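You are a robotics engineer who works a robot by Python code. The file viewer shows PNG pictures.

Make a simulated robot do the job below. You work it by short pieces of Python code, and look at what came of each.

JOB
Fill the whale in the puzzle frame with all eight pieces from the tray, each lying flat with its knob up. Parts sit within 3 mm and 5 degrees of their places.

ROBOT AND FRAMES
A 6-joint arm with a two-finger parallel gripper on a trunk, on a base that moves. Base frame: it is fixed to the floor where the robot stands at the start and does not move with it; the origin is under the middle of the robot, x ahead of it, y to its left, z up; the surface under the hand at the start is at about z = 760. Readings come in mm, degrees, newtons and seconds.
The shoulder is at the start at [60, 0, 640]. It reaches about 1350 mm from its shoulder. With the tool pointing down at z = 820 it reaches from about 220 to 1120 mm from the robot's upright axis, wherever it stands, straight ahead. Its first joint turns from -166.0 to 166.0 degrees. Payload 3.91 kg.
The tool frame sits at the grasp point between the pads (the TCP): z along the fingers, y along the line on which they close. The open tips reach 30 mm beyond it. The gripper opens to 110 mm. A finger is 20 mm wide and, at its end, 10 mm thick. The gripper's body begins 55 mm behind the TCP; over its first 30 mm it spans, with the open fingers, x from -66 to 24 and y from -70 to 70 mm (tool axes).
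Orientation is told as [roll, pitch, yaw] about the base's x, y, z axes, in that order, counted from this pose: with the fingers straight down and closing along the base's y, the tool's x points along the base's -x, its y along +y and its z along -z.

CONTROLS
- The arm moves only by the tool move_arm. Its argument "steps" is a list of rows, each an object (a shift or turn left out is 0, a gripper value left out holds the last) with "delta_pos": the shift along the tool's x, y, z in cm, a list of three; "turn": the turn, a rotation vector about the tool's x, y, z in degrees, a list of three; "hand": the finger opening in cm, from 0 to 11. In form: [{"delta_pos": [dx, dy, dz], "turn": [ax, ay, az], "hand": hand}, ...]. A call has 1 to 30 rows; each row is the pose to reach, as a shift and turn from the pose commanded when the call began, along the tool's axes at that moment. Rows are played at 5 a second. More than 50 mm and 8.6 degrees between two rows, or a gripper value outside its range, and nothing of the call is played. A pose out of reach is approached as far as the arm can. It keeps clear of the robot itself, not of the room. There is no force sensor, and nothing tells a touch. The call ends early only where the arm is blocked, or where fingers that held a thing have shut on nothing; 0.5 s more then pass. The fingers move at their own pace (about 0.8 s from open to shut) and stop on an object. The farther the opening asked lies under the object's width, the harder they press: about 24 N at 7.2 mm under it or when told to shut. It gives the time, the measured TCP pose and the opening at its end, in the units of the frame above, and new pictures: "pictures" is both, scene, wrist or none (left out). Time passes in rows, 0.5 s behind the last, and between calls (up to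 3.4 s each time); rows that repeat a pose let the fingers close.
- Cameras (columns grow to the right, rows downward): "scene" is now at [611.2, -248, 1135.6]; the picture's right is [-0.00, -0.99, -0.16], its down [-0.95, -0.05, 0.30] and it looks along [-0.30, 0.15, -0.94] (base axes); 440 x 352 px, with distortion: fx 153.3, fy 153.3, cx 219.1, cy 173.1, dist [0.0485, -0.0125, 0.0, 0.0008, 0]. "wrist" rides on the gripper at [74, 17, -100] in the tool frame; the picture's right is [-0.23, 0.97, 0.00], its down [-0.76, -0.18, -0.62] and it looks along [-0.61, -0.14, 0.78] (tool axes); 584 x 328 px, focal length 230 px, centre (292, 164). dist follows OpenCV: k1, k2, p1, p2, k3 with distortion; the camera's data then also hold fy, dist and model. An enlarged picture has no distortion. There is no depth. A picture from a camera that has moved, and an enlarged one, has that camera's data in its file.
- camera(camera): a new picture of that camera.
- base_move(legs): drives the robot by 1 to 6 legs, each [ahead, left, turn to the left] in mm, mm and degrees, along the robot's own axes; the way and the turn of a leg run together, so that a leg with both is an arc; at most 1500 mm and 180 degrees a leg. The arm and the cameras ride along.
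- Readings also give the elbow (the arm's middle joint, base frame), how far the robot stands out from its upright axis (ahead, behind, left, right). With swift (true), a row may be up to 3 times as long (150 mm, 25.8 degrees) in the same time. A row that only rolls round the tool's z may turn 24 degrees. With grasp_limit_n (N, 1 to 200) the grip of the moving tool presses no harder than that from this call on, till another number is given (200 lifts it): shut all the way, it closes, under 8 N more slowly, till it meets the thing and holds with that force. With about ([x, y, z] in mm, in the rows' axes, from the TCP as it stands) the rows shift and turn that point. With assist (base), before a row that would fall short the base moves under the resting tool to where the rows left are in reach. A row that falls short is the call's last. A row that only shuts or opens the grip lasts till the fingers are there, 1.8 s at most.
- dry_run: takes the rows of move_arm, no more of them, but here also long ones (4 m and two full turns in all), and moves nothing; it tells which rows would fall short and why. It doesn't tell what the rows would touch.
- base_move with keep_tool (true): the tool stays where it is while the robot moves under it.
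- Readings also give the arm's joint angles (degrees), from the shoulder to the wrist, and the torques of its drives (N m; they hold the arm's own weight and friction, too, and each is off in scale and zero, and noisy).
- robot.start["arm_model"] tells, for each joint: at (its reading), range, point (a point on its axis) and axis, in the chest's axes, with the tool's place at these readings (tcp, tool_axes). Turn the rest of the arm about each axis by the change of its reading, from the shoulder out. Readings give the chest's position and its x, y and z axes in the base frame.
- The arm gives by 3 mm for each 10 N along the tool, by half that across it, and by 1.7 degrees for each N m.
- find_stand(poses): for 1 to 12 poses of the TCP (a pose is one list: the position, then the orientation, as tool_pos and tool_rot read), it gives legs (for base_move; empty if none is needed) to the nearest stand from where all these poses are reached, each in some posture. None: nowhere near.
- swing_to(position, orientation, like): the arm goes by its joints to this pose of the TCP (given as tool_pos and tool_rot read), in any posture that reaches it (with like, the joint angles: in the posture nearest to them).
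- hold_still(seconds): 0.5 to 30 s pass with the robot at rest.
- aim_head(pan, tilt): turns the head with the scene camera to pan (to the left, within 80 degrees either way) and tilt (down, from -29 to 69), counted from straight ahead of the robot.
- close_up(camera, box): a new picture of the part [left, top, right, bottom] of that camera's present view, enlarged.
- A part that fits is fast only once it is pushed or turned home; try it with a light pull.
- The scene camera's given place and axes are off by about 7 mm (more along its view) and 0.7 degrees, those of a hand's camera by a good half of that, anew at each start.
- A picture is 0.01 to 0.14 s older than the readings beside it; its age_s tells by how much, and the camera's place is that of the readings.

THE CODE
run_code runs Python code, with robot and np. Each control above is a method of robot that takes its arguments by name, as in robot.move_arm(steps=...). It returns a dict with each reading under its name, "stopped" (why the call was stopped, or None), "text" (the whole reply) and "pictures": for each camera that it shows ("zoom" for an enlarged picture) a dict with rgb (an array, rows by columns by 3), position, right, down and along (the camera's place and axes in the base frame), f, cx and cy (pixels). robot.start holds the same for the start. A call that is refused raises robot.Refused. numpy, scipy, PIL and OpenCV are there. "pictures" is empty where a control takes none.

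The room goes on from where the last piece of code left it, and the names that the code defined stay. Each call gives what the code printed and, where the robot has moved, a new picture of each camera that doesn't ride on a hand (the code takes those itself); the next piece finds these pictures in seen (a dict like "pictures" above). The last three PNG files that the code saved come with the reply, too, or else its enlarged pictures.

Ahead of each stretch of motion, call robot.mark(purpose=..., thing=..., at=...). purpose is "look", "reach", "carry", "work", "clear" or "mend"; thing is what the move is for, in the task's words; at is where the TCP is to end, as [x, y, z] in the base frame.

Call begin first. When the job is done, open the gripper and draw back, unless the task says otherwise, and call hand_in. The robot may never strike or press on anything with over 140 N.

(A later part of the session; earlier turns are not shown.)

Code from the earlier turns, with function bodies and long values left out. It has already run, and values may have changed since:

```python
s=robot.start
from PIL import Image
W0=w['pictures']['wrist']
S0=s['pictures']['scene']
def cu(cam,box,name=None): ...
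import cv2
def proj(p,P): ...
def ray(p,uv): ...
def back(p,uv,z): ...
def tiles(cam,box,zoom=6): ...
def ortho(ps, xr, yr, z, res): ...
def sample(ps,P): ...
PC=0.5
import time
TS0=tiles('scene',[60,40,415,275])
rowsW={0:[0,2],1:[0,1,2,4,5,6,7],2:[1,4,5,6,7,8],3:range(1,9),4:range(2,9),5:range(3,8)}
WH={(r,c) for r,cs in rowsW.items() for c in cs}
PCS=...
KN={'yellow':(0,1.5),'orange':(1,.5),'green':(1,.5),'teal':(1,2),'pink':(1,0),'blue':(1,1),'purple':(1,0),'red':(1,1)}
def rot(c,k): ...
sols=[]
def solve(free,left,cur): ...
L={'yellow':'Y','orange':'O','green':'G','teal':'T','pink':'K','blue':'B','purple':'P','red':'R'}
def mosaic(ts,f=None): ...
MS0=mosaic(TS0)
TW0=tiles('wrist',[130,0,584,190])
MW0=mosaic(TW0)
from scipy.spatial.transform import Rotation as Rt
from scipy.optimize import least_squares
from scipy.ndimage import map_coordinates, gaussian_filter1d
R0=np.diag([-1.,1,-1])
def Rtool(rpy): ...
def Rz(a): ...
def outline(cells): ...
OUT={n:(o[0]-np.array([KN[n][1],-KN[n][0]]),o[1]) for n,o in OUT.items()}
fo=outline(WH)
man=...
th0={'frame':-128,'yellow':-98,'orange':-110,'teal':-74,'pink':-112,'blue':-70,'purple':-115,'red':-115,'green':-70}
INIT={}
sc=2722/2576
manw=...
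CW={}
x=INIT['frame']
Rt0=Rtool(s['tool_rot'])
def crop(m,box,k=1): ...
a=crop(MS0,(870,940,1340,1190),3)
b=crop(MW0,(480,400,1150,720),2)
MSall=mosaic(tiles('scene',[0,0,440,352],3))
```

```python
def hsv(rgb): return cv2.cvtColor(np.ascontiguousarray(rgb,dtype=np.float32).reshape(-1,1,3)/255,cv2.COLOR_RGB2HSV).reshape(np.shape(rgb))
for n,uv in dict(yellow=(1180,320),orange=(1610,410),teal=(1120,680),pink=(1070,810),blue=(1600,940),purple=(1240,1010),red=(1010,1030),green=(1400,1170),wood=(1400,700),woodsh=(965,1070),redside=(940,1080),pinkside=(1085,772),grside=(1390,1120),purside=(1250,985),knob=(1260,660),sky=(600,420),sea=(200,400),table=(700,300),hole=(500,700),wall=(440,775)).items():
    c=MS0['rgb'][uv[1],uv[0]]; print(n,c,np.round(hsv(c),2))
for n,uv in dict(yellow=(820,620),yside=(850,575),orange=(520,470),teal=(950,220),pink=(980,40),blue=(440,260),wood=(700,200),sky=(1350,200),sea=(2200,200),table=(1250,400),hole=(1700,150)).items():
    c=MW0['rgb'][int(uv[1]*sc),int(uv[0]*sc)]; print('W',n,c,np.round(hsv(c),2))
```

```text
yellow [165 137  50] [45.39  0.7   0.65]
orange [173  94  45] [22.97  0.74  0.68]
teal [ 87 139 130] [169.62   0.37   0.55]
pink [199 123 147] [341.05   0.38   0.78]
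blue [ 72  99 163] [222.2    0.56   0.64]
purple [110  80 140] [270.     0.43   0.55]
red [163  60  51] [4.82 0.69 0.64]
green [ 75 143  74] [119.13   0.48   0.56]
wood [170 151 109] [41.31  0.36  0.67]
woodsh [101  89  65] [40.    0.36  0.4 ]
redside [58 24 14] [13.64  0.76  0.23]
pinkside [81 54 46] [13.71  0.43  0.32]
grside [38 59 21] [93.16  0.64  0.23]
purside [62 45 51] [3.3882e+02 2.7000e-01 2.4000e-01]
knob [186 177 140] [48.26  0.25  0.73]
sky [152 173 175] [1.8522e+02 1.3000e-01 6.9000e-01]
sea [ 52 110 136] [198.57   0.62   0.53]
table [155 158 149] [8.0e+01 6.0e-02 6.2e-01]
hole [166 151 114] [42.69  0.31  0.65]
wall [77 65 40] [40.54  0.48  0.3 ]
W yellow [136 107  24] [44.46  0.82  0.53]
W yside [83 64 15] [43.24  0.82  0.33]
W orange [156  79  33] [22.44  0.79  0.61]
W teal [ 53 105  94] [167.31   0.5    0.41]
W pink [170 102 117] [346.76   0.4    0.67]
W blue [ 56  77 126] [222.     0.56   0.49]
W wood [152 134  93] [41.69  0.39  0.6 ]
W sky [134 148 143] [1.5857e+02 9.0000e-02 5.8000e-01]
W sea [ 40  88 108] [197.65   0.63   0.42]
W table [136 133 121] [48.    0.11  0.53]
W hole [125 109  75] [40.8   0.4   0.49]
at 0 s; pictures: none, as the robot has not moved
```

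```python
HUE={'yellow':(46,9,.6),'orange':(22,8,.58),'teal':(168,22,.22),'pink':(343,17,.25),'blue':(223,14,.33),'purple':(272,25,.25),'red':(4,10,.56),'green':(117,25,.33)}
def match(n,c):
    h=hsv(c)
    if n=='frame': return (c[...,2]-c[...,0]>2)&(h[...,0]>135)&(h[...,0]<222)&(h[...,2]>.25)&((h[...,1]>.3)|(h[...,2]>.42))
    a,b,sm=HUE[n]
    return (np.abs((h[...,0]-a+180)%360-180)<b)&(h[...,1]>sm)&(h[...,2]>.12)
def T4(R,t): T=np.eye(4); T[:3,:3]=R; T[:3,3]=t; return T
def rv(v): return cv2.Rodrigues(np.radians(np.asarray(v,float)))[0]
def E6(x): return T4(rv(x[:3]),x[3:6])
def camT(p):
    R=np.array([p['right'],p['down'],p['along']]).T; u,_,vt=np.linalg.svd(R); return T4(u@vt,p['position'])
def toolT(r): return T4(Rtool(r['tool_rot']),r['tool_pos'])
inv=np.linalg.inv
P={};PRI={}
def addp(n,v,sig,mean=None):
    P[n]=np.atleast_1d(np.array(v,float)); PRI[n]=(P[n].copy() if mean is None else np.atleast_1d(np.array(mean,float)),np.ones_like(P[n])*sig)
addp('cW',np.zeros(6),[.45,.45,.45,3,3,6]); addp('cS',np.zeros(6),[.7,.7,.7,5,5,12])
addp('fW',[0,0,0],[.005,.002,.002]); addp('fS',[0,0,0],[.005,.002,.002])
addp('cell',26.5,3); addp('gp',.6,1); addp('gf',.3,1); addp('db',.1,.2); addp('zt',775,10)
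addp('frame',[570,5,-128.3,778],[30,30,10,10]); addp('fo',[5.5*26.5,4*26.5],10)
for n in PCS: addp('T'+n,INIT[n][:3],[30,30,10])
STOPS=[];VIEWS=[]
def newstop(r):
    i=len(STOPS); STOPS.append(dict(r={k:v for k,v in r.items() if k!='pictures'},T=toolT(r)))
    addp(f'p{i}',np.zeros(6),[.08,.08,.08,.3,.3,.3]); return i
def addview(i,cam,m,objs):
    v=dict(i=i,cam=cam,m=m,C=camT(m),objs=dict(objs),obs={}); v['TC']=inv(STOPS[i]['T'])@v['C']; VIEWS.append(v); return v
def toolP(i,P): return STOPS[i]['T']@E6(P[f'p{i}'])
def camP(v,P): return toolP(v['i'],P)@v['TC']@E6(P['c'+v['cam']])
def objT(key,v,P):
    x=P[key]
    if key=='frame' or key[0]=='F': return T4(Rz(x[2]),[x[0],x[1],P['frame'][3]])
    if key[0]=='T': return T4(Rz(x[2]),[x[0],x[1],P['zt'][0]])
    if key[0]=='H': return toolP(v['i'],P)@HB[key]@E6(x)
    if key[0]=='P': return objT('frame',v,P)@T4(Rz(x[2]),[x[0],x[1],P['zp'][0]])
    if key[0]=='X': return HB[key]@E6(x)
HB={}
def poly(n,P,gp=None):
    if n=='frame': return OUT[n][0]*P['cell'][0]+OUT[n][1]*P['gf'][0]
    return OUT[n][0]*P['cell'][0]-OUT[n][1]*(P['gp'][0] if gp is None else gp)
def samples(n):
    a=OUT[n][0]; b=np.roll(a,-1,0); G=[];N=[];K=[]
    def add(a,b,k,sc=1):
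        for p,q in zip(a,b):
            L_=np.linalg.norm(q-p); d=(q-p)/L_; m=int(round(L_*(6 if k==0 else 2)))
            for t in np.linspace(.12,L_-.12,m): G.append(p+d*t); N.append([d[1],-d[0]]); K.append(k)
    add(a,b,0)
    if n=='frame':
        a=np.array([[-5.5,-4],[5.5,-4],[5.5,4],[-5.5,4.]]); add(a,np.roll(a,-1,0),1)
    return np.array(G),np.array(N),np.array(K)
SMP={n:samples(n) for n in OUT}
def locpts(n,idx,crease,P):
    G,N,K=[a[idx] for a in SMP[n]]
    if n=='frame': q=np.where(K[:,None]==0,G*P['cell'][0]+N*P['gf'][0],G*P['fo']/[5.5,4])
    else: q=G*P['cell'][0]-N*(P['gp'][0]+crease*P['db'][0])[:,None]
    return np.c_[q,np.zeros(len(q))]
def pr(v,M,q,P):
    c=q@M[:3,:3].T+M[:3,3]; m=v['m']; k=P['f'+v['cam']]
    return (c[:,:2]/c[:,2:]*(1+k[0])+k[1:])*m['f']+[m['cx'],m['cy']],c[:,2]
def measure(v,Rmm=1.0,names=None):
    m=v['m']; H,W=m['rgb'].shape[:2]; C=camP(v,P)
    for n,key in v['objs'].items():
        if names and n not in names: continue
        G,N,K=SMP[n]; idx=np.arange(len(G)); O_=objT(key,v,P); M=inv(C)@O_
        cl=(inv(O_)@C)[:3,3]; q=locpts(n,idx,np.zeros(len(G)),P)
        No=N*np.where((K==0)&(n=='frame'),-1,1)[:,None]
        view=(cl-q); sv=(view[:,:2]*No).sum(1)/np.abs(view[:,2]); crease=(sv>0)*1.
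        q=locpts(n,idx,crease,P)
        uv,z=pr(v,M,q,P); t=pr(v,M,q+np.c_[-No[:,1],No[:,0],0*z]*.1,P)[0]-uv; t/=np.linalg.norm(t,axis=1)[:,None]
        d=(pr(v,M,q+np.c_[No,0*z]*.1,P)[0]-uv)*10; nn=np.c_[t[:,1],-t[:,0]]; s_=(nn*d).sum(1); nn*=np.sign(s_)[:,None]; s_=np.abs(s_)
        res=[]
        for j in idx:
            if z[j]<15 or not(4<uv[j,0]<W-4 and 4<uv[j,1]<H-4) or s_[j]<.7: continue
            if n!='frame' and -.02<sv[j]<.12: continue
            pxmm=m['f']/z[j]; e=int(round(max(3,.55*pxmm))) if n!='frame' else 3
            R=int(max(3,Rmm*pxmm)); o=np.arange(-R-e-3,R+e+4)
            pts=uv[j]-PC+o[None,:,None]*nn[j]+np.arange(-3,4)[:,None,None]*t[j]
            pf=cv2.remap(m['rgb'],pts[...,0].astype(np.float32),pts[...,1].astype(np.float32),cv2.INTER_LINEAR).astype(float)
            ok=pf.sum(2).min(0)>6; pf=pf.mean(0)
            g=np.linalg.norm(gaussian_filter1d(pf,1.0,axis=0,order=1),axis=1); mk=match(n,pf)
            best=None
            for k in np.where((g[1:-1]>=g[:-2])&(g[1:-1]>g[2:])&(g[1:-1]>3.5))[0]+1:
                if abs(o[k])>R or not ok[k-e-2:k+e+3].all() or not mk[k-e]: continue
                if n=='frame' or not crease[j]:
                    if mk[k+3]: continue
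                elif pf[k+e].max()>.88*pf[k-e].max(): continue
                sc_=g[k]/(1+(o[k]/(.6*R))**2)
                if best is None or sc_>best[0]: best=(sc_,o[k]+.5*(g[k-1]-g[k+1])/(g[k-1]-2*g[k]+g[k+1]))
            if best: res.append((j,crease[j],*(uv[j]+best[1]*nn[j]),*nn[j],np.hypot(.7,(.06 if n=='frame' else .15)*pxmm)))
        if len(res)>=4: v['obs'][n]=np.array(res)
        else: v['obs'].pop(n,None)
def vres(v,P,split=False):
    Ci=inv(camP(v,P)); out={}
    for n,o in v['obs'].items():
        uv,_=pr(v,Ci@objT(v['objs'][n],v,P),locpts(n,o[:,0].astype(int),o[:,1],P),P)
        out[n]=((uv-o[:,2:4])*o[:,4:6]).sum(1)/o[:,6]
    for n,(idx,uv0) in v.get('man',{}).items():
        q=poly(n,P)[idx]; out['m'+n]=(pr(v,Ci@objT(v['objs'][n],v,P),np.c_[q,np.zeros(len(q))],P)[0]-uv0).ravel()/1.5
    if split: return out
    return np.concatenate(list(out.values())) if out else np.zeros(0)
def deps(v): return ['c'+v['cam'],'f'+v['cam'],f"p{v['i']}",'cell','gp','gf','db','zt','zp','frame','fo']+[k for k in v['objs'].values() if k!='frame']
SD={}
def bundle(views=None,free=None,it=6,c=1.5):
    views=views or VIEWS
    names=[k for k in P if any(k in deps(v) for v in views) and (free is None or k in free)]
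    off={};N_=0
    for k in names: off[k]=N_; N_+=len(P[k])
    for _ in range(it):
        A=np.zeros((N_,N_)); b=np.zeros(N_)
        for k in names:
            ii=np.arange(len(P[k]))+off[k]; A[ii,ii]+=1/PRI[k][1]**2; b[ii]+=(P[k]-PRI[k][0])/PRI[k][1]**2
        for v in views:
            r=vres(v,P)
            if not len(r): continue
            w=1/(1+(r/c)**2); cols=[];J=[]
            for k in deps(v):
                if k not in off: continue
                for j in range(len(P[k])):
                    P[k][j]+=1e-5; J.append((vres(v,P)-r)/1e-5); P[k][j]-=1e-5; cols.append(off[k]+j)
            if not cols: continue
            J=np.array(J); A[np.ix_(cols,cols)]+=(J*w)@J.T; b[cols]+=(J*w)@r
        d=np.linalg.solve(A,-b)
        for k in names: P[k]+=d[off[k]:off[k]+len(P[k])]
        if np.abs(d).max()<2e-3: break
    sd=np.sqrt(np.diag(inv(A)))
    for k in names: SD[k]=sd[off[k]:off[k]+len(P[k])]
np.set_printoptions(suppress=True,linewidth=160,precision=3)
def show(keys):
    for k in keys: print(k,np.round(P[k],3 if k[0]=='f' else 2),'+-',np.round(SD.get(k,0),3 if k[0]=='f' else 2))
def rep(views):
    for v in views: print(v['i'],v['cam'],{n:(len(r),round(float(np.median(np.abs(r))*1.48),2)) for n,r in vres(v,P,True).items()})
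def overlay(v,name=None,box=None,w=1300,extra=[]):
    im=v['m']['rgb']; box=box or (0,0,im.shape[1],im.shape[0]); k=w/(box[2]-box[0])
    im=np.array(Image.fromarray(im).crop(box).resize((w,int((box[3]-box[1])*k)),Image.LANCZOS)); Ci=inv(camP(v,P))
    def line(M,q,col):
        q=np.concatenate([np.linspace(a,b,6)[:-1] for a,b in zip(q,np.roll(q,-1,0))])
        uv,z=pr(v,M,q,P); uv=((uv-box[:2])*k-.5)*16
        for j in range(len(q)):
            if z[j]>10 and z[j-1]>10 and np.abs(uv[[j,j-1]]).max()<1e6: cv2.line(im,tuple(int(a) for a in uv[j]),tuple(int(a) for a in uv[j-1]),col,1,cv2.LINE_AA,4)
    for n,key in v['objs'].items():
        q=poly(n,P); line(Ci@objT(key,v,P),np.c_[q,np.zeros(len(q))],(255,255,255))
    for q in extra: line(Ci,q,(255,0,255))
    rr=vres(v,P,True)
    for n,o in v['obs'].items():
        for p_,r in zip(o[:,2:4],rr[n]): cv2.circle(im,tuple(int(a) for a in((p_-box[:2])*k-.5)*16),28,(0,255,0) if abs(r)<2.5 else (255,0,0),-1,cv2.LINE_AA,4)
    if name: Image.fromarray(im).save(name)
    return im
i0=newstop(s)
WORLD={'frame':'frame',**{n:'T'+n for n in PCS}}
vS=addview(i0,'S',MS0,WORLD); vW=addview(i0,'W',MW0,WORLD)
def corr(v,man,sc,shift):
    v['man']={}
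    for n,uv in man.items():
        uv=np.array(uv,float)*sc; Q=back(v['m'],uv,775)[:,:2]
        if shift: Q=(Q-[550.1,-300.8])*1.055+[555.4,-306.5]
        x=INIT[n]; mo=(OUT[n][0]*x[3])@Rz(x[2])[:2,:2].T+x[:2]
        idx=np.argmin(np.linalg.norm(Q[:,None]-mo[None],axis=2),1); v['man'][n]=(idx,uv)
corr(vS,man,1,False); corr(vW,manw,sc,True)
bundle(it=10,c=50); bundle(it=10); rep(VIEWS)
G_=['cW','cS','fW','fS','cell','gp','gf','db','zt','frame','fo']
show(G_)
```

```text
0 S {'mframe': (48, 0.34), 'myellow': (8, 0.2), 'morange': (16, 0.46), 'mteal': (16, 0.33), 'mpink': (16, 0.4), 'mblue': (12, 0.46), 'mpurple': (12, 0.63), 'mred': (16, 0.71), 'mgreen': (16, 0.49)}
0 W {'mframe': (36, 0.33), 'myellow': (8, 0.5), 'morange': (14, 0.61), 'mteal': (16, 0.52), 'mblue': (8, 0.52)}
cW [-0.12  0.2   0.23 -0.91  1.13 -2.49] +- [0.21 0.26 0.31 2.54 2.74 4.94]
cS [-0.25 -0.06 -0.03 -0.76 -0.57 18.  ] +- [0.17 0.19 0.35 2.85 3.46 3.93]
fW [-0.001 -0.001 -0.   ] +- [0.004 0.002 0.002]
fS [ 0.002  0.001 -0.   ] +- [0.005 0.002 0.002]
cell [26.15] +- [0.48]
gp [0.84] +- [0.07]
gf [0.33] +- [0.07]
db [0.1] +- [0.2]
zt [773.18] +- [6.3]
frame [ 566.554    0.71  -128.476  778.587] +- [3.553 5.57  0.383 6.235]
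fo [145.75 106.  ] +- [10. 10.]
at 0 s; pictures: none, as the robot has not moved
```

```python
P['fo'][:]=P['cell'][0]*np.array([5.5,4])
for v in VIEWS: v['man']={}; measure(v,1.5)
bundle()
for v in VIEWS: measure(v,1.0)
bundle(); rep(VIEWS); show(G_+['T'+n for n in PCS])
def vray(v,uv,m=None):
    m=m or v['m']; k=P['f'+v['cam']]; C=camP(v,P)
    x=((np.array(uv,float)-[m['cx'],m['cy']])/m['f']-k[1:])/(1+k[0]); d=C[:3,:3]@[*x,1]
    return C[:3,3],d/np.linalg.norm(d)
def vback(v,uv,z,m=None):
    o,d=vray(v,uv,m); return o+d*(z-o[2])/d[2]
def tri(*rs):
    A=sum(np.eye(3)-np.outer(d,d) for o,d in rs); b=sum((np.eye(3)-np.outer(d,d))@o for o,d in rs); X=np.linalg.solve(A,b)
    return X,[round(float(np.linalg.norm(np.cross(X-o,d))),2) for o,d in rs]
UP=np.array([0,0,1.])
zt=P['zt'][0]; zf=P['frame'][3]
print('knob top red',tri(vray(vS,(870+384/3,940+532/3)),(np.r_[P['Tred'][:2],0],UP)))
print('knob top purple',tri(vray(vS,(870+948/3,940+418/3)),(np.r_[P['Tpurple'][:2],0],UP)))
print('knob top yellow',tri(vray(vW,(480+950/2,400+537/2)),(np.r_[P['Tyellow'][:2],0],UP)))
print('knob dia',np.linalg.norm(vback(vW,(480+908/2,400+510/2),zt+12)-vback(vW,(480+992/2,400+510/2),zt+12)))
print('piece bottom',tri(vray(vS,(870+601/3,940+259/3)),(vback(vS,(870+599/3,940+301/3),zt),UP)))
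print('hole bottom',tri(vray(vS,(317,222)),(vback(vS,(301,211),zf),UP)),tri(vray(vS,(568,868)),(vback(vS,(562,878),zf),UP)))
print('frame bottom',tri(vray(vS,(921,621)),(vback(vS,(913,625),zf),UP)),tri(vray(vW,(1214*sc,230*sc)),(vback(vW,(1222*sc,241*sc),zf),UP)))
print('table corner L',tri(vray(vW,(2223*sc,741*sc)),vray(vS,(126,26),MSall)))
print('table corner R',tri(vray(vW,(240*sc,713*sc)),vray(vS,(1270,299),MSall)))
print('wall corner',vback(vW,(2300*sc,795*sc),760),vback(vW,(2576*sc,970*sc),760),vback(vS,(100,8),760,MSall))
print('tray',tri(vray(vW,(1085*sc,672*sc)),vray(vS,(1097,205))))
```

```text
0 S {'frame': (304, 0.16), 'yellow': (30, 0.18), 'orange': (48, 0.15), 'green': (38, 0.18), 'teal': (54, 0.56), 'pink': (42, 0.36), 'blue': (70, 0.09), 'purple': (56, 0.1), 'red': (69, 0.12)}
0 W {'frame': (199, 0.08), 'yellow': (57, 0.1), 'orange': (58, 0.27), 'teal': (66, 0.49), 'pink': (10, 1.37), 'blue': (58, 0.12)}
cW [-0.32  0.19  0.23 -0.95  0.84 -3.17] +- [0.13 0.24 0.29 2.52 2.71 4.79]
cS [-0.21  0.08 -0.   -0.93 -1.23 16.91] +- [0.12 0.14 0.35 2.76 3.34 3.72]
fW [-0.001  0.    -0.   ] +- [0.002 0.001 0.002]
fS [ 0.002  0.001 -0.   ] +- [0.004 0.001 0.001]
cell [26.2] +- [0.46]
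gp [0.55] +- [0.04]
gf [0.31] +- [0.02]
db [0.21] +- [0.06]
zt [773.68] +- [6.02]
frame [ 567.693    0.275 -128.507  778.563] +- [3.4   5.23  0.377 5.955]
fo [144.116 104.796] +- [2.519 1.831]
Tyellow [ 653.89 -298.19  -98.12] +- [3.51 2.84 0.38]
Torange [ 603.25 -404.49 -110.42] +- [3.28 3.67 0.39]
Tgreen [ 317.51 -374.59  -69.15] +- [5.07 3.45 0.41]
Tteal [ 552.46 -300.91  -73.64] +- [2.98 2.68 0.38]
Tpink [ 467.41 -227.71 -111.56] +- [3.28 2.62 0.4 ]
Tblue [ 488.52 -422.64  -70.62] +- [3.35 3.82 0.38]
Tpurple [ 385.58 -288.58 -114.21] +- [4.11 2.71 0.4 ]
Tred [ 358.42 -213.95 -116.51] +- [4.44 2.84 0.4 ]
knob top red (array([ 358.41 , -214.028,  790.1  ]), [0.08, 0.08])
knob top purple (array([ 385.576, -288.542,  790.792]), [0.04, 0.04])
knob top yellow (array([ 653.898, -298.143,  792.318]), [0.05, 0.05])
knob dia 13.849618103454143
piece bottom (array([ 387.769, -242.072,  762.758]), [0.03, 0.03])
hole bottom (array([701.977,  43.802, 771.14 ]), [0.88, 0.88]) (array([449.729, -22.336, 771.393]), [1.0, 1.0])
frame bottom (array([ 560.175, -178.047,  763.979]), [0.25, 0.25]) (array([ 559.9  , -177.839,  764.205]), [0.15, 0.15])
table corner L (array([837.828, 197.934, 758.067]), [0.57, 0.57])
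table corner R (array([ 644.668, -564.057,  753.582]), [0.09, 0.09])
wall corner [872.784 237.357 760.   ] [1009.488  400.559  760.   ] [847.615 212.47  760.   ]
tray (array([ 695.51 , -238.671,  770.167]), [0.35, 0.35])
at 0 s; pictures: none, as the robot has not moved
```

```python
Ti=inv(toolP(0,P))
def tray_(v,uv,m=None):
    o,d=vray(v,uv,m); Ti=inv(toolP(v['i'],P)); return Ti[:3,:3]@o+Ti[:3,3],Ti[:3,:3]@d
def hit(r,ax,val): o,d=r; return o+d*(val-o[ax])/d[ax]
for uv in [(218,468),(600,405),(962,348)]: print('z-55',uv,hit(tray_(vW,np.array(uv)/2,W0),2,-55))
for uv in [(218,468),(962,348),(146,587),(1075,472),(1043,382),(1092,457),(110,655),(1168,600),(1050,500),(170,598)]: print('x',uv,hit(tray_(vW,np.array(uv)/2,W0),0,20))
for uv in [(1425,531),(1424,693),(430,748),(499,880),(1510,514),(370,755)]: print('tip',uv,hit(tray_(vW,np.array(uv)*sc),2,30))
print('tipS',[hit(tray_(vS,uv,MSall),2,30) for uv in [(450,868),(469,955),(405,860)]])
print('camS in tool',(Ti@camP(vS,P))[:3,3],'camW',(Ti@camP(vW,P))[:3,3])
print(tri(tray_(vS,(450,868),MSall),tray_(vW,np.array((1424,693))*sc)),tri(tray_(vS,(469,955),MSall),tray_(vW,np.array((1425,531))*sc)))
crop(MS0,(230,190,530,510),4).save('a.png')
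crop(MW0,(1800,100,2350,580),2.4).save('b.png')
```

```text
z-55 (218, 468) [ 22.157 -62.086 -55.   ]
z-55 (600, 405) [ 22.44    5.765 -55.   ]
z-55 (962, 348) [ 22.113  56.526 -55.   ]
x (218, 468) [ 20.    -65.258 -53.071]
x (962, 348) [ 20.     58.171 -53.112]
x (146, 587) [ 20.    -62.9   -73.454]
x (1075, 472) [ 20.     57.536 -73.314]
x (1043, 382) [ 20.     63.052 -60.975]
x (1092, 457) [ 20.     60.296 -71.85 ]
x (110, 655) [ 20.    -61.052 -81.956]
x (1168, 600) [ 20.     55.47  -85.931]
x (1050, 500) [ 20.     53.178 -76.017]
x (170, 598) [ 20.    -57.13  -75.457]
tip (1425, 531) [10.604 55.172 30.   ]
tip (1424, 693) [-8.929 55.189 30.   ]
tip (430, 748) [ 10.72  -57.802  30.   ]
tip (499, 880) [ -8.944 -58.19   30.   ]
tip (1510, 514) [10.426 63.751 30.   ]
tip (370, 755) [ 11.484 -65.054  30.   ]
tipS [array([-5.782, 56.417, 30.   ]), array([13.007, 55.897, 30.   ]), array([-5.827, 63.589, 30.   ])]
camS in tool [-75.326  19.362 -13.862] camW [  74.879   15.447 -102.144]
(array([-8.123, 54.966, 28.578]), [0.2, 0.2]) (array([11.032, 54.984, 29.046]), [0.1, 0.1])
at 0 s; pictures: a.png, b.png
```

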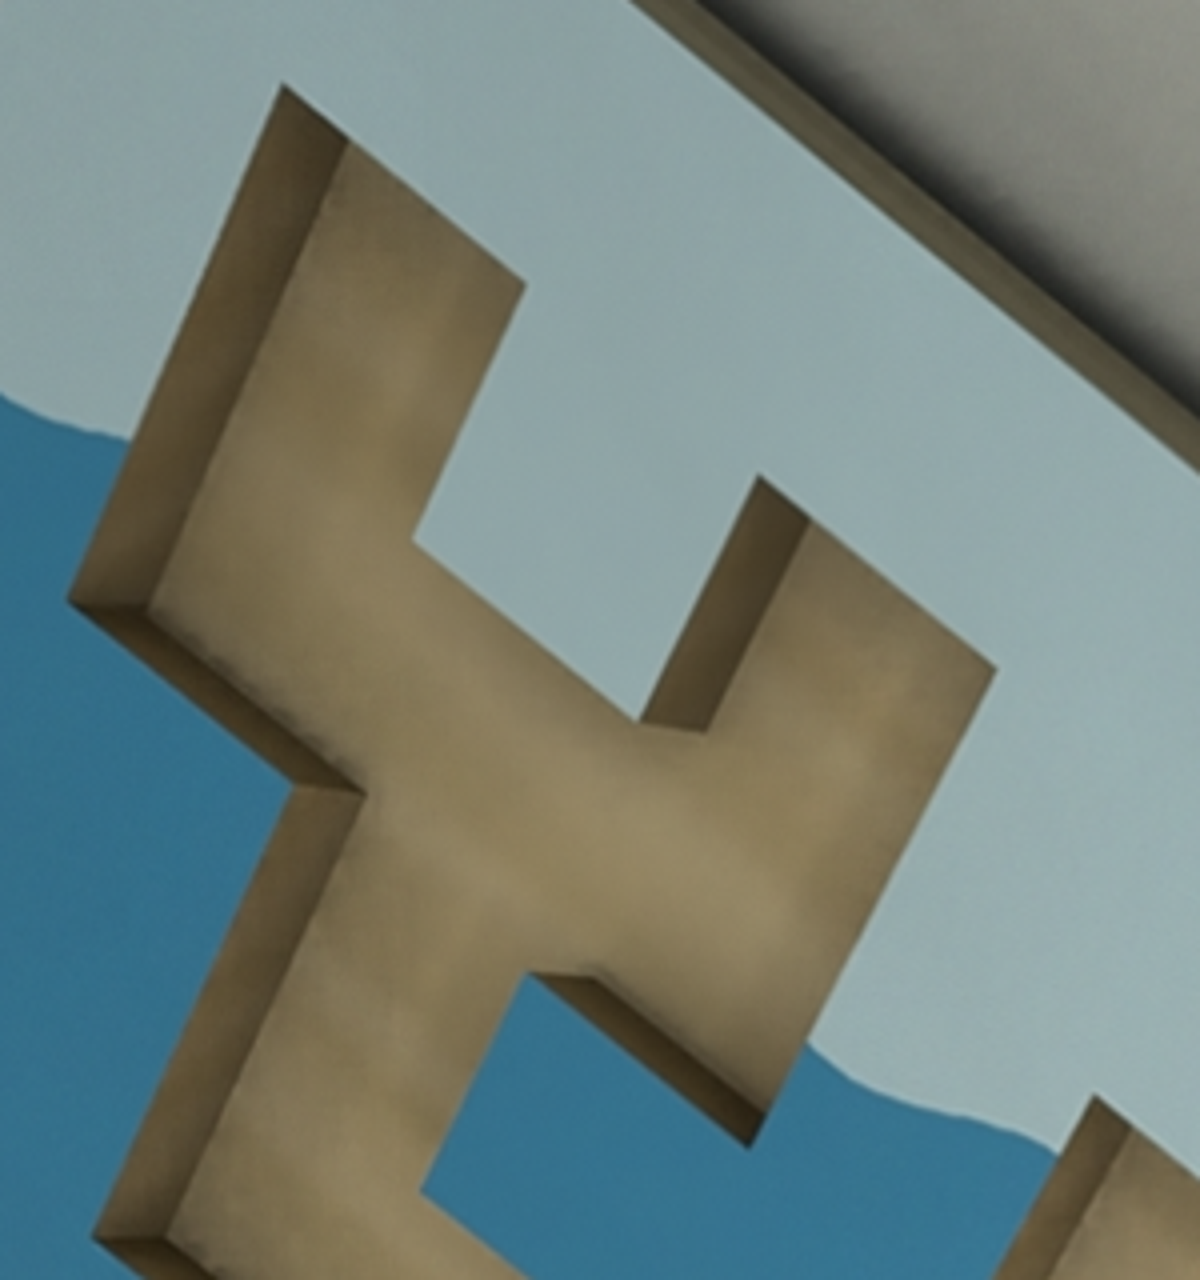

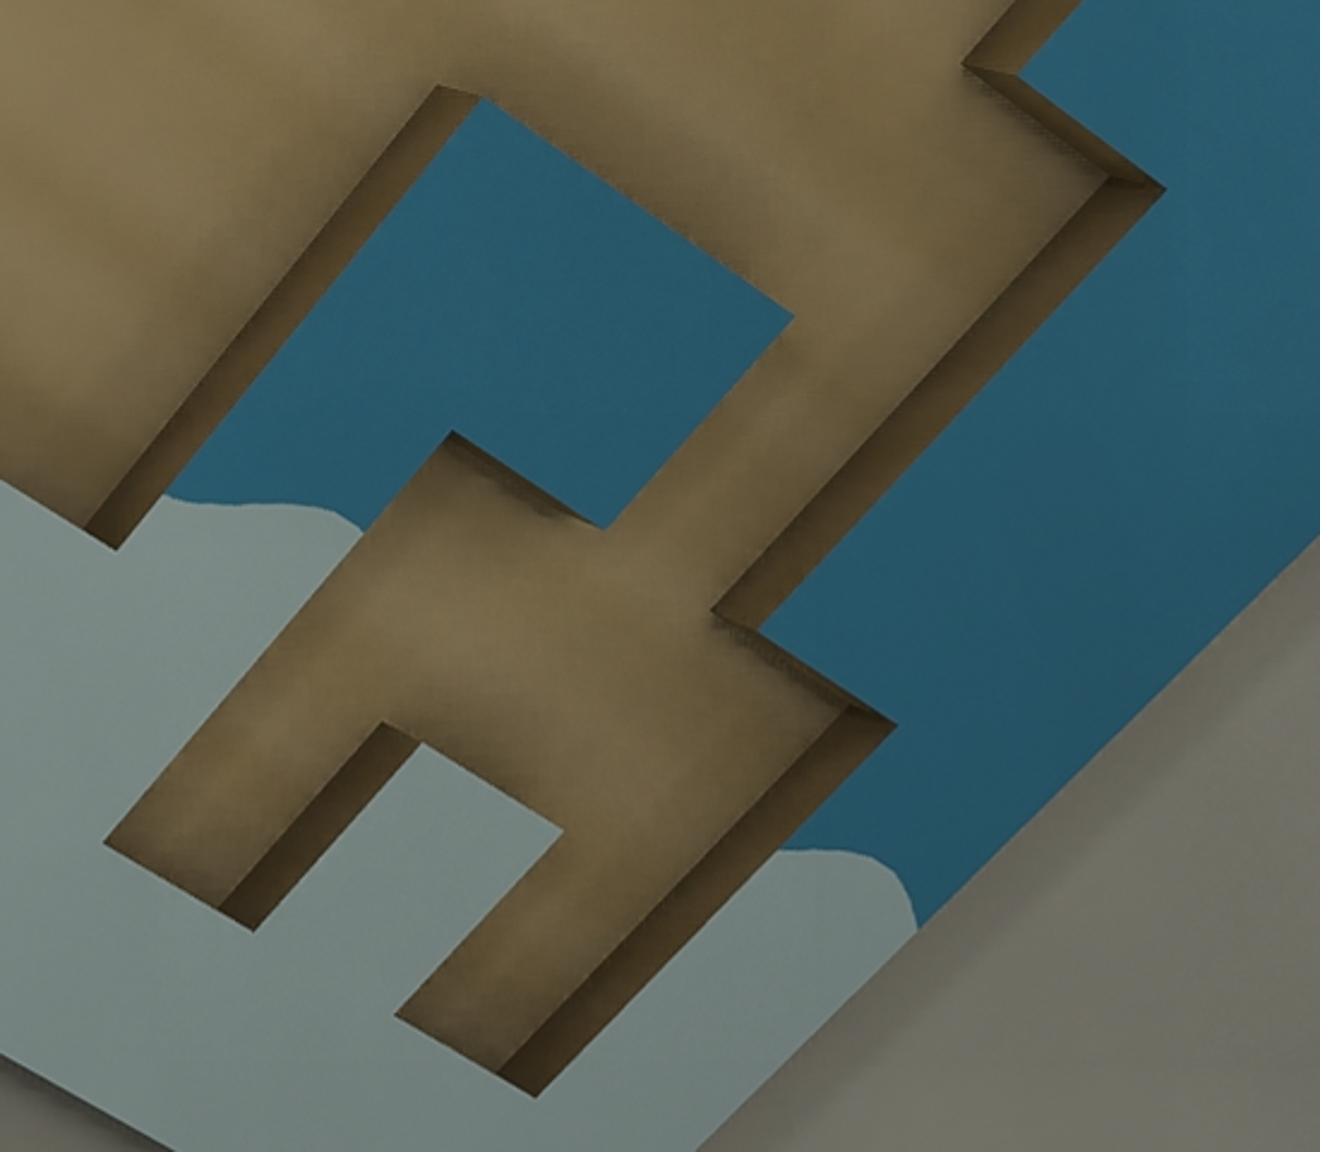

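```python
zf=P['frame'][3]
for a,b in [((292,785),(366,794)),((68,600),(148,609)),((639,721),(706,733))]:
    print('depth',zf-tri(vray(vS,np.array(b)/4+(230,190)),(vback(vS,np.array(a)/4+(230,190),zf),UP))[0][2])
print('bin rim',tri(vray(vS,(1158,635),MSall),vray(vW,np.array((212,22))/2,W0)),'foot',tri(vray(vS,(1119,603),MSall),vray(vW,np.array((238,26))/2,W0)))
def Rpose(psi,tilt=0): return Rz(psi)@rv([0,tilt,0])@R0   # tilt>0 leans the body toward the head side
def sm(x): x=np.clip(x,0,1); return x*x*(3-2*x)
def timepath(pos,Rs,vmax=44,wmax=8.0,ease=2.5,slow=None):
    dp=np.linalg.norm(np.diff(pos,axis=0),axis=1); rr=Rt.from_matrix(Rs); da=np.degrees((rr[:-1].inv()*rr[1:]).magnitude())
    vm=vmax if slow is None else np.minimum(vmax,slow[1:])
    c=np.r_[0,np.cumsum(np.maximum(dp/vm,da/wmax)+1e-9)]; Ltot=c[-1]
    e=min(ease,np.sqrt(Ltot*ease)); n=int(np.ceil(Ltot+e)); tt=np.linspace(0,n,n*50+1)
    vel=np.clip(np.minimum(tt,n-tt)/e,0,1); ss=np.cumsum(vel); ss=ss/ss[-1]*Ltot
    idx=np.clip(np.round(np.interp(ss[50::50],c,np.arange(len(c)))).astype(int),0,len(c)-1); idx[-1]=len(c)-1
    return [T4(Rs[i],pos[i]) for i in idx]
def rows(T0,Ts,hand=None):
    out=[]
    for k,T in enumerate(Ts):
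        D=inv(T0)@T; r=dict(delta_pos=[float(a) for a in D[:3,3]/10],turn=[float(a) for a in Rt.from_matrix(D[:3,:3]).as_rotvec(degrees=True)])
        h=hand[k] if isinstance(hand,(list,np.ndarray)) else hand
        if h is not None: r['hand']=float(h)
        out.append(r)
    return out
def yawof(R): return np.degrees(np.arctan2(-R[0,1],R[1,1]))
def rotpath(Ra,Rb,s_,dpsi=None):
    a,b=yawof(Ra),yawof(Rb); d=b-a if dpsi is None else dpsi+((b-a-dpsi+180)%360-180)
    A=Rz(-a)@Ra; B=Rz(-b)@Rb; w=Rt.from_matrix(A.T@B).as_rotvec(degrees=True)
    return np.array([Rz(a+d*t)@A@rv(w*t) for t in s_])
def brief(r): print({k:r[k] for k in('stopped','time','tool_pos','tool_rot','grip_width','joint angles','joint torques','stands out','robot x, y, heading') if k in r})
CUR=toolT(s)
u=np.linspace(0,1,801)[:,None]
A_=CUR[:3,3]; B_=np.array([*P['Tred'][:2],850.]); C_=B_+[0,0,110]
pos=(1-u)**2*A_+2*u*(1-u)*C_+u**2*B_
Ts=timepath(pos,rotpath(CUR[:3,:3],Rpose(20),1-(1-u[:,0])**2))
st=rows(CUR,Ts,3.4)
print(len(st)); print(robot.dry_run(steps=st)['text'])
```

```text
depth 8.930680979685235
depth 9.00466224201557
depth 8.880814587827558
bin rim (array([ 431.738, -531.962,  791.931]), [4.14, 4.14]) foot (array([ 435.786, -536.407,  753.625]), [2.0, 2.0])
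10
every row is in reach
at 0 s; pictures: scene
```

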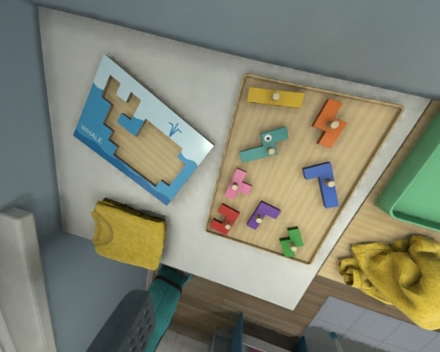

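```python
robot.mark(purpose='reach',thing='red piece',at=[float(P['Tred'][0]),float(P['Tred'][1]),808.])
r=robot.move_arm(steps=st,pictures='both'); brief(r)
CMD=Ts[-1]
for k,p in r['pictures'].items(): print(k,inv(toolT(r))@camT(p))
print(inv(camT(W0))@camT(S0)); print(inv(camT(r['pictures']['wrist']))@camT(r['pictures']['scene']))
Image.fromarray(r['pictures']['wrist']['rgb']).resize((1168,656),Image.LANCZOS).save('w.png')
```

```text
{'stopped': None, 'time': 3.3, 'tool_pos': [357.2, -215.6, 850.7], 'tool_rot': [0.0, 0.0, 20.0], 'grip_width': 34.1, 'joint angles': [35.9, -20.1, 0.0, 131.4, 0.1, 68.6, -55.9], 'joint torques': [-0.92, -3.45, -0.85, -19.76, 0.13, -0.02, 0.16], 'stands out': [478.0, 305.0, 305.0, 305.0], 'robot x, y, heading': [0.2, 1.5, 0.2]}
scene [[  0.001   0.953   0.302 -80.109]
 [ -0.987  -0.047   0.151  16.602]
 [  0.158  -0.298   0.941 -30.3  ]
 [  0.      0.      0.      1.   ]]
wrist [[ -0.227  -0.761  -0.608  72.564]
 [  0.974  -0.178  -0.14   16.408]
 [ -0.001  -0.624   0.782 -98.6  ]
 [  0.      0.      0.      1.   ]]
[[ -0.961  -0.264   0.077  34.752]
 [  0.079  -0.531  -0.844  72.902]
 [  0.264  -0.805   0.531 146.8  ]
 [  0.      0.      0.      1.   ]]
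[[ -0.962  -0.261   0.077  34.71 ]
 [  0.077  -0.531  -0.844  73.542]
 [  0.262  -0.806   0.531 146.154]
 [  0.      0.      0.      1.   ]]
at 3 s; pictures: scene, w.png
```

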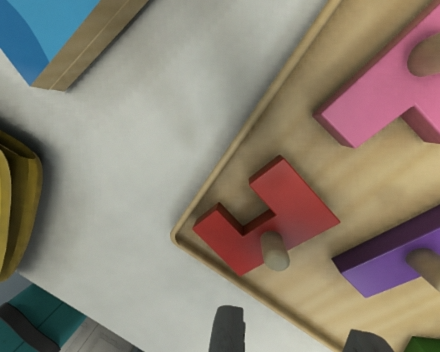

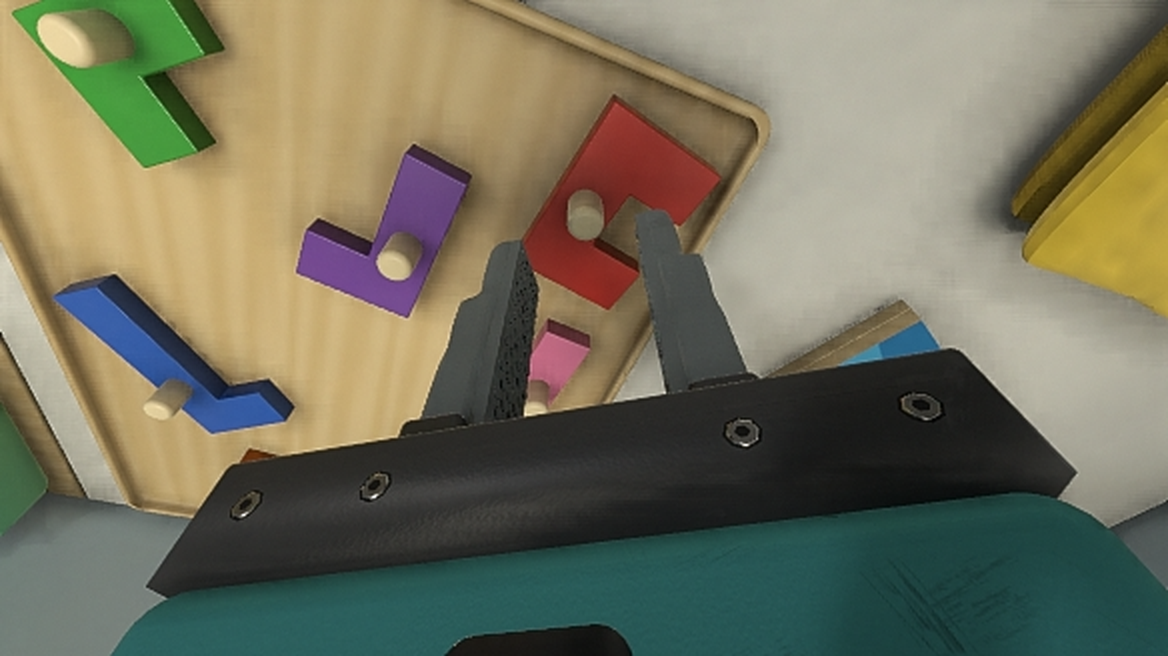

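```python
TCN={'S':vS['TC'].copy(),'W':vW['TC'].copy()}
def log6(T): return np.r_[Rt.from_matrix(T[:3,:3]).as_rotvec(degrees=True),T[:3,3]]
def restops():
    for cam in 'SW':
        vs=[v for v in VIEWS if v['cam']==cam]
        D=np.array([log6(inv(toolT(STOPS[v['i']]['r']))@v['C']@inv(TCN[cam])) for v in vs]); D-=D.mean(0)
        for v,d in zip(vs,D): v['d']=d; v['TC']=TCN[cam]
    for i,S_ in enumerate(STOPS):
        ds=[np.zeros(6)]+[v['d'] for v in VIEWS if v['i']==i]
        S_['T']=toolT(S_['r'])@E6(np.mean(ds,0))
def shoot(r,zs=3,zw=3):
    i=newstop(r); STOPS[i]['cmd']=CMD.copy()
    a=addview(i,'S',mosaic(tiles('scene',[0,0,440,352],zs*.9)),WORLD)
    b=addview(i,'W',mosaic(tiles('wrist',[0,0,584,260],zw*1.18)),WORLD)
    restops(); return a,b
t=time.time()
a,b=shoot(r); print(time.time()-t,a['m']['rgb'].shape,b['m']['rgb'].shape)
print(a['C'][:3,3],r['pictures']['scene']['position'],b['C'][:3,3],r['pictures']['wrist']['position'])
overlay(a,'a.png',w=900); overlay(b,'b.png',w=1300);
```

```text
9.307785034179688 (944, 1181, 3) (920, 2067, 3)
[ 426.8 -172.6  881. ] [ 426.8 -172.6  881. ] [ 283.4 -225.   949.3] [ 283.4 -225.   949.3]
at 3 s; pictures: a.png, b.png
```

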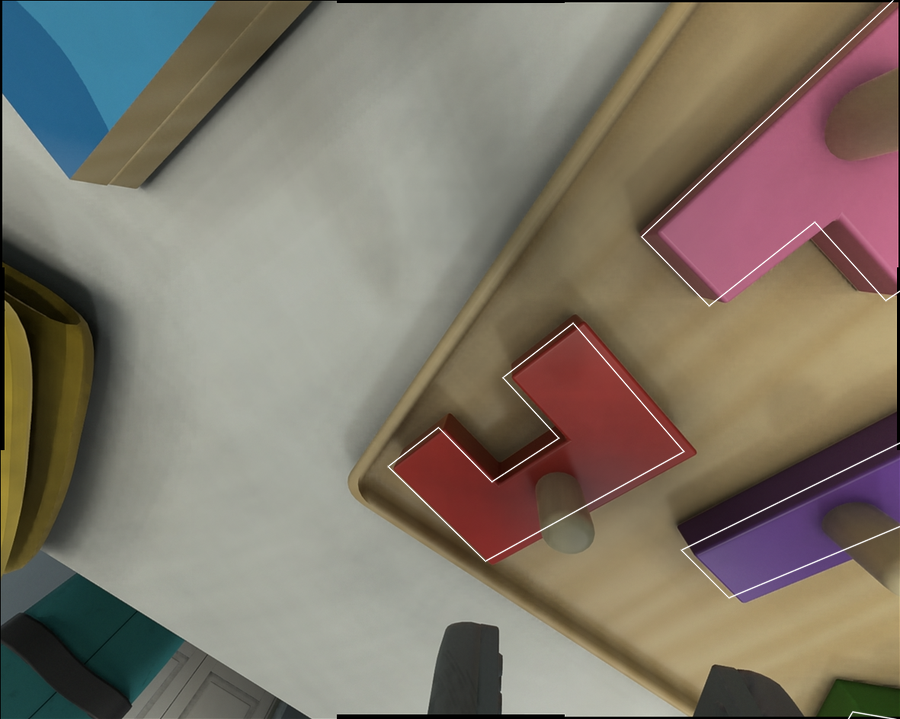

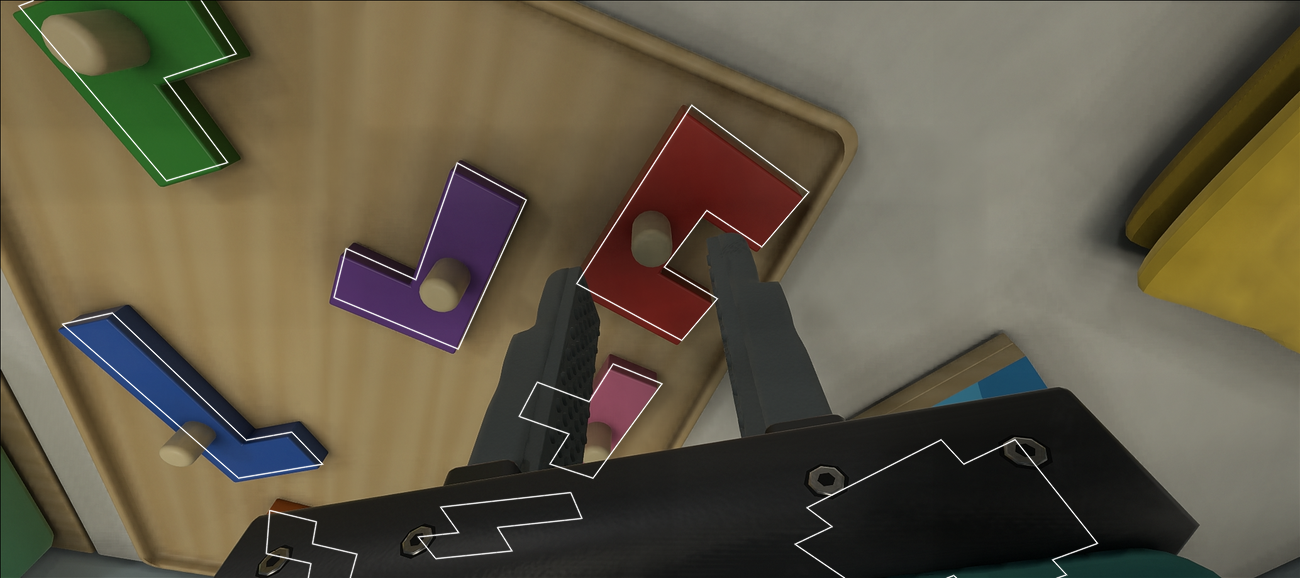

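```python
_measure=measure
def measure(v,Rmm=1.0,names=None):
    _measure(v,Rmm,names)
    g=STOPS[v['i']]['r']['grip_width']/2; Ti=inv(toolP(v['i'],P)); o=(Ti@camP(v,P))[:3,3]
    boxes=[((-60,-62,-100),(24,62,-53)),((-12,g-2,8),(12,g+12,31.5)),((-12,-g-12,8),(12,-g+2,31.5)),((-12,g-2,-60),(12,g+16,12)),((-12,-g-16,-60),(12,-g+2,12))]
    for n in list(v['obs']):
        ob=v['obs'][n]; M=Ti@objT(v['objs'][n],v,P); q=locpts(n,ob[:,0].astype(int),ob[:,1],P)@M[:3,:3].T+M[:3,3]; d=q-o; keep=np.ones(len(q),bool)
        for lo,hi in boxes:
            t1=(np.array(lo)-o)/d; t2=(np.array(hi)-o)/d; tn=np.minimum(t1,t2).max(1); tf=np.maximum(t1,t2).min(1)
            keep&=~((tn<tf)&(tf>0)&(tn<1))
        if keep.sum()>=4: v['obs'][n]=ob[keep]
        else: del v['obs'][n]
for R_ in (3,2,1,.8):
    for v in (a,b): measure(v,R_)
    bundle(c=1.5*R_**2)
rep(VIEWS); show(G_+['p0','p1']+['T'+n for n in PCS])
overlay(a,'a.png',w=900); overlay(b,'b.png',box=(500,140,1400,760),w=1300);
```

```text
0 S {'frame': (304, 0.16), 'yellow': (30, 0.2), 'orange': (48, 0.13), 'green': (38, 0.16), 'teal': (54, 0.4), 'pink': (42, 0.62), 'blue': (70, 0.12), 'purple': (56, 0.34), 'red': (69, 0.18)}
0 W {'frame': (199, 0.08), 'yellow': (57, 0.11), 'orange': (58, 0.19), 'teal': (66, 0.26), 'pink': (10, 1.6), 'blue': (58, 0.12)}
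1 S {'frame': (7, 0.1), 'pink': (29, 0.41), 'purple': (27, 0.32), 'red': (54, 0.38)}
1 W {'green': (29, 0.29), 'pink': (14, 0.32), 'blue': (68, 0.52), 'purple': (42, 0.22), 'red': (55, 0.3)}
cW [-0.4   0.32  0.14  0.06  1.36 -1.33] +- [0.07 0.17 0.2  1.46 2.45 3.25]
cS [-0.19  0.08 -0.16 -1.75 -2.82 18.09] +- [0.08 0.1  0.24 1.97 2.53 3.14]
fW [0.001 0.    0.001] +- [0.001 0.001 0.001]
fS [ 0.001  0.001 -0.001] +- [0.001 0.001 0.001]
cell [26.01] +- [0.05]
gp [0.5] +- [0.03]
gf [0.3] +- [0.02]
db [0.29] +- [0.05]
zt [775.07] +- [3.42]
frame [ 568.41    -0.908 -128.345  779.811] +- [3.169 2.041 0.256 3.419]
fo [143.081 104.025] +- [0.277 0.208]
p0 [ 0.02  0.01 -0.03 -0.04 -0.04  0.03] +- [0.06 0.06 0.06 0.29 0.29 0.29]
p1 [-0.03 -0.02  0.02  0.03  0.05 -0.03] +- [0.06 0.06 0.06 0.29 0.29 0.29]
Tyellow [ 654.73 -296.89  -97.97] +- [2.08 2.03 0.26]
Torange [ 604.76 -402.52 -110.27] +- [1.71 1.81 0.27]
Tgreen [ 321.19 -373.58  -68.99] +- [1.73 1.33 0.29]
Tteal [ 554.07 -299.86  -73.5 ] +- [2.02 1.72 0.26]
Tpink [ 469.44 -227.46 -111.28] +- [2.26 1.6  0.27]
Tblue [ 490.99 -420.85  -70.49] +- [1.61 1.49 0.26]
Tpurple [ 388.59 -288.2  -113.97] +- [2.02 1.43 0.27]
Tred [ 361.46 -214.11 -116.32] +- [2.29 1.48 0.27]
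at 3 s; pictures: a.png, b.png
```

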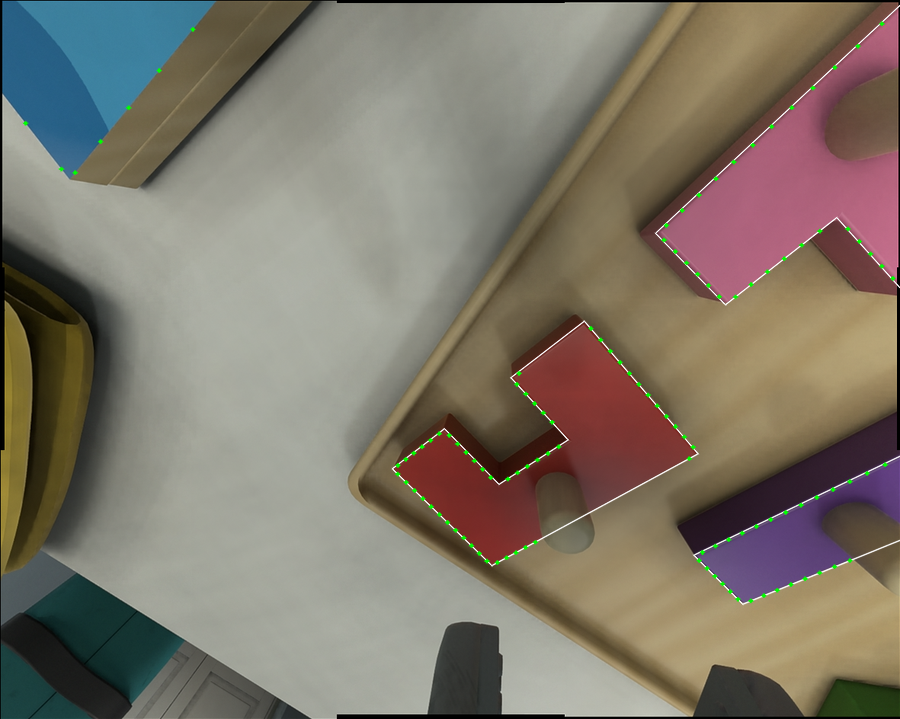

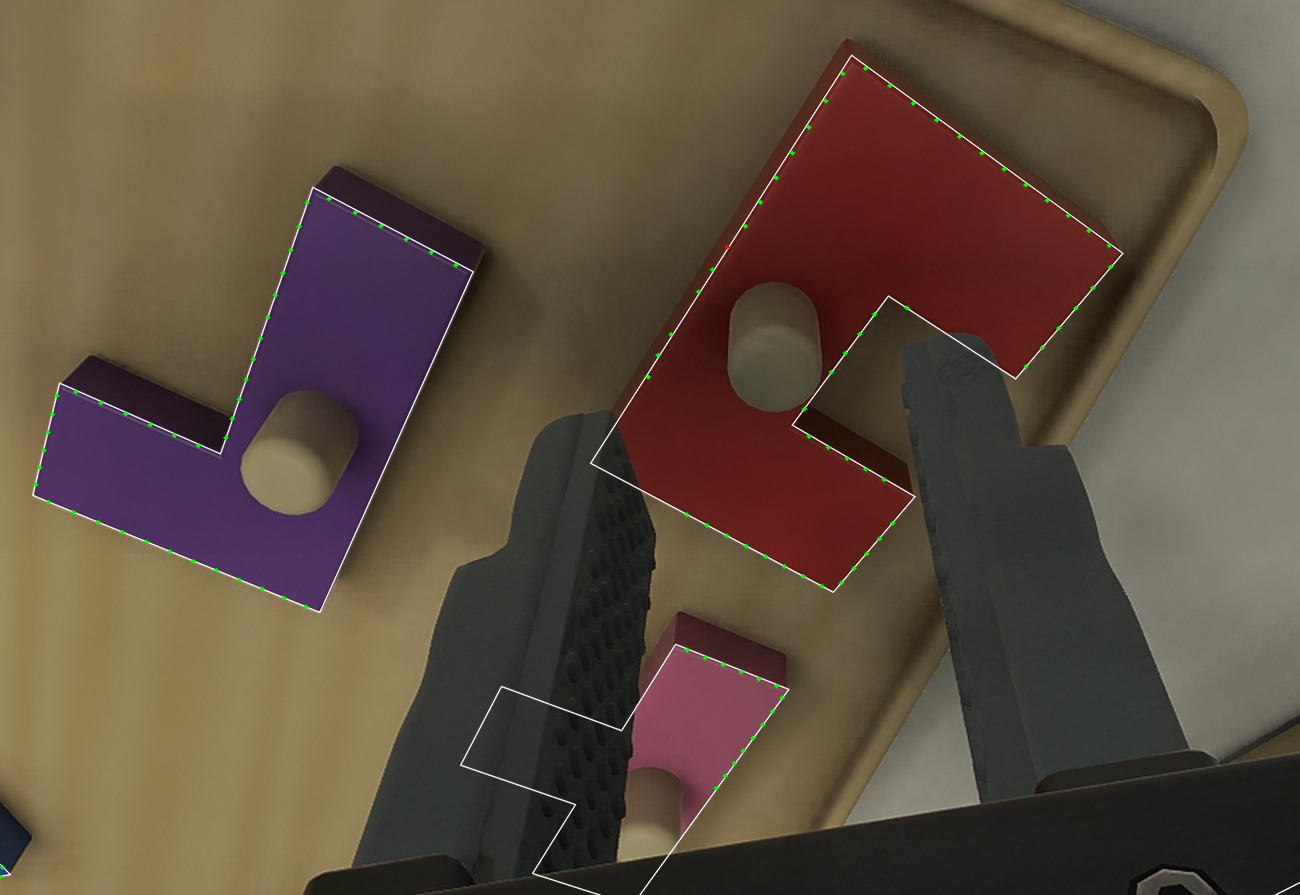

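```python
kb=900/1300; ka=1181/900
FT=[(b,np.array((611,410))*kb+(500,140),(1,-1)),(b,np.array((655,535))*kb+(500,140),(-1,-1)),(b,np.array((902,344))*kb+(500,140),(1,1)),
(a,np.array((498,626))*ka,(-1,1)),(a,np.array((713,665))*ka,(-1,-1)),
(vW,np.array((1425,531))*sc,(1,1)),(vW,np.array((1424,693))*sc,(-1,1)),(vW,np.array((430,748))*sc,(1,-1)),(vW,np.array((499,880))*sc,(-1,-1))]
def fingerfit():
    def f(x):
        o_=[]
        for v,uv,(sx,sy) in FT:
            o,d=tray_(v,uv); g=STOPS[v['i']]['r']['grip_width']/2
            o_+=list(np.cross(x[:3]+[sx*x[3],sy*(g+x[4]),0]-o,d))
        return o_
    q=least_squares(f,[0,0,30,10,0]); return q.x,np.abs(q.fun).max()
print(fingerfit())
print((inv(toolP(1,P))@objT('Tred',a,P))[:3,3])
print('knob top',tri(vray(b,np.array((287,470))*kb+(500,140)),(np.r_[P['Tpurple'][:2],0],UP))[0][2]-P['zt'])
print('thick',P['zt']-tri(vray(b,np.array((679,612))*kb+(500,140)),(vback(b,np.array((675,645))*kb+(500,140),P['zt'][0]),UP))[0][2])
z=cu('scene',[305,90,440,200]); Image.fromarray(z['rgb']).resize((880,702),Image.BICUBIC).save('a.png')
```

```text
(array([-0.244, -0.219, 29.949,  9.658,  0.982]), np.float64(0.27057324960339457))
[-4.253 -0.418 75.614]
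knob top [14.554]
thick [10.461]
at 3 s; pictures: a.png
```

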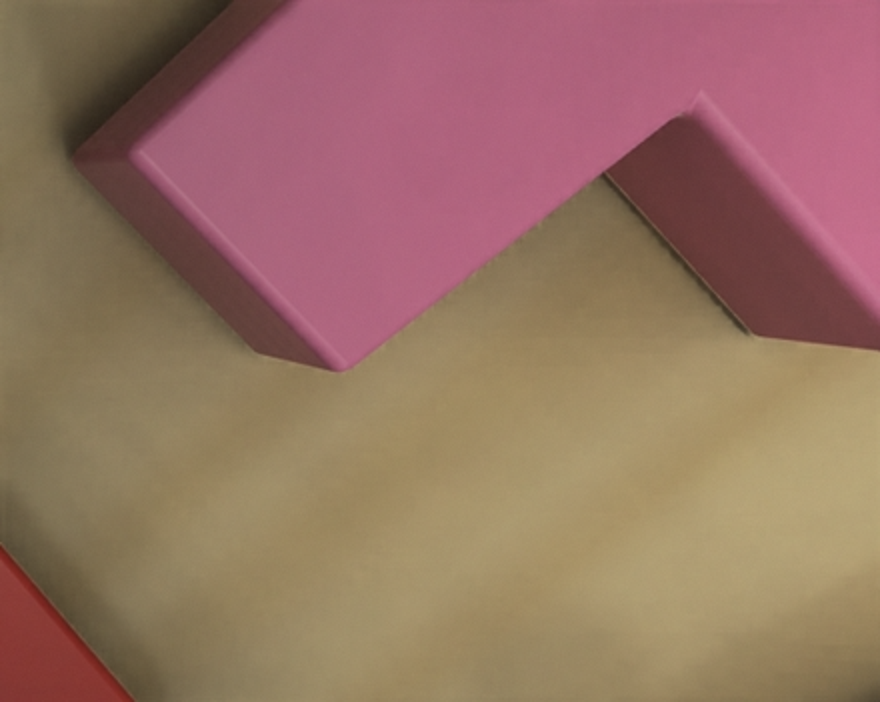

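```python
PRI['cW'][0][3:]=P['cW'][3:]; PRI['cW'][1][3:]=.6
def play(Ts,hand=None,**kw):
    # Ts: wanted true poses; the offset command - true pose at the last stop is kept
    global CMD,CUR,r
    dR=CMD[:3,:3]@CUR[:3,:3].T; dp=CMD[:3,3]-CUR[:3,3]
    Cs=[T4(dR@T[:3,:3],T[:3,3]+dp) for T in Ts]
    r=robot.move_arm(steps=rows(CMD,Cs,hand),pictures='both',**kw); brief(r)
    CMD=Cs[-1]; CUR=Ts[-1].copy(); return r
def line(Ta,Tb,vmax=30,ease=1.5):
    u=np.linspace(0,1,401)
    return timepath(Ta[:3,3]+u[:,None]*(Tb[:3,3]-Ta[:3,3]),rotpath(Ta[:3,:3],Tb[:3,:3],u,0),vmax=vmax,ease=ease)
def down(Ta,Tb,vmax=25,ease=1.5,k=.5):
    u=np.linspace(0,1,401); h=sm(u/k); d=Tb[:3,3]-Ta[:3,3]
    return timepath(Ta[:3,3]+np.c_[h*d[0],h*d[1],u*d[2]],rotpath(Ta[:3,:3],Tb[:3,:3],h,0),vmax=vmax,ease=ease)
def mark(p,t,T): robot.mark(purpose=p,thing=t,at=[float(x) for x in T[:3,3]])
CUR=toolP(1,P)
Tg=T4(Rpose(20),[*P['Tred'][:2],P['zt'][0]+34])
Ts=down(CUR,Tg); print(len(Ts))
mark('reach','red piece',Tg)
play(Ts+[Tg],[3.4]*len(Ts)+[0])
a,b=shoot(r)
def inhand(n,views,T):
    key='H'+n+str(views[0]['i']); HB[key]=T; addp(key,np.zeros(6),[3,3,3,3,3,3])
    for v in views: v['objs'][n]=key
    return key
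key=inhand('red',(a,b),inv(Tg)@objT('Tred',a,P))
overlay(a,'a.png',w=900); overlay(b,'b.png',w=1300);
```

```text
4
{'stopped': None, 'time': 5.1, 'tool_pos': [361.5, -212.8, 808.9], 'tool_rot': [-0.3, 0.1, 20.1], 'grip_width': 12.5, 'joint angles': [35.1, -18.4, 0.0, 134.7, -0.3, 63.4, -54.9], 'joint torques': [0.01, -4.04, -0.82, -18.96, 0.11, -0.08, 0.09], 'stands out': [482.0, 305.0, 305.0, 305.0], 'robot x, y, heading': [0.2, 1.5, 0.2]}
at 5 s; pictures: scene, a.png, b.png
```

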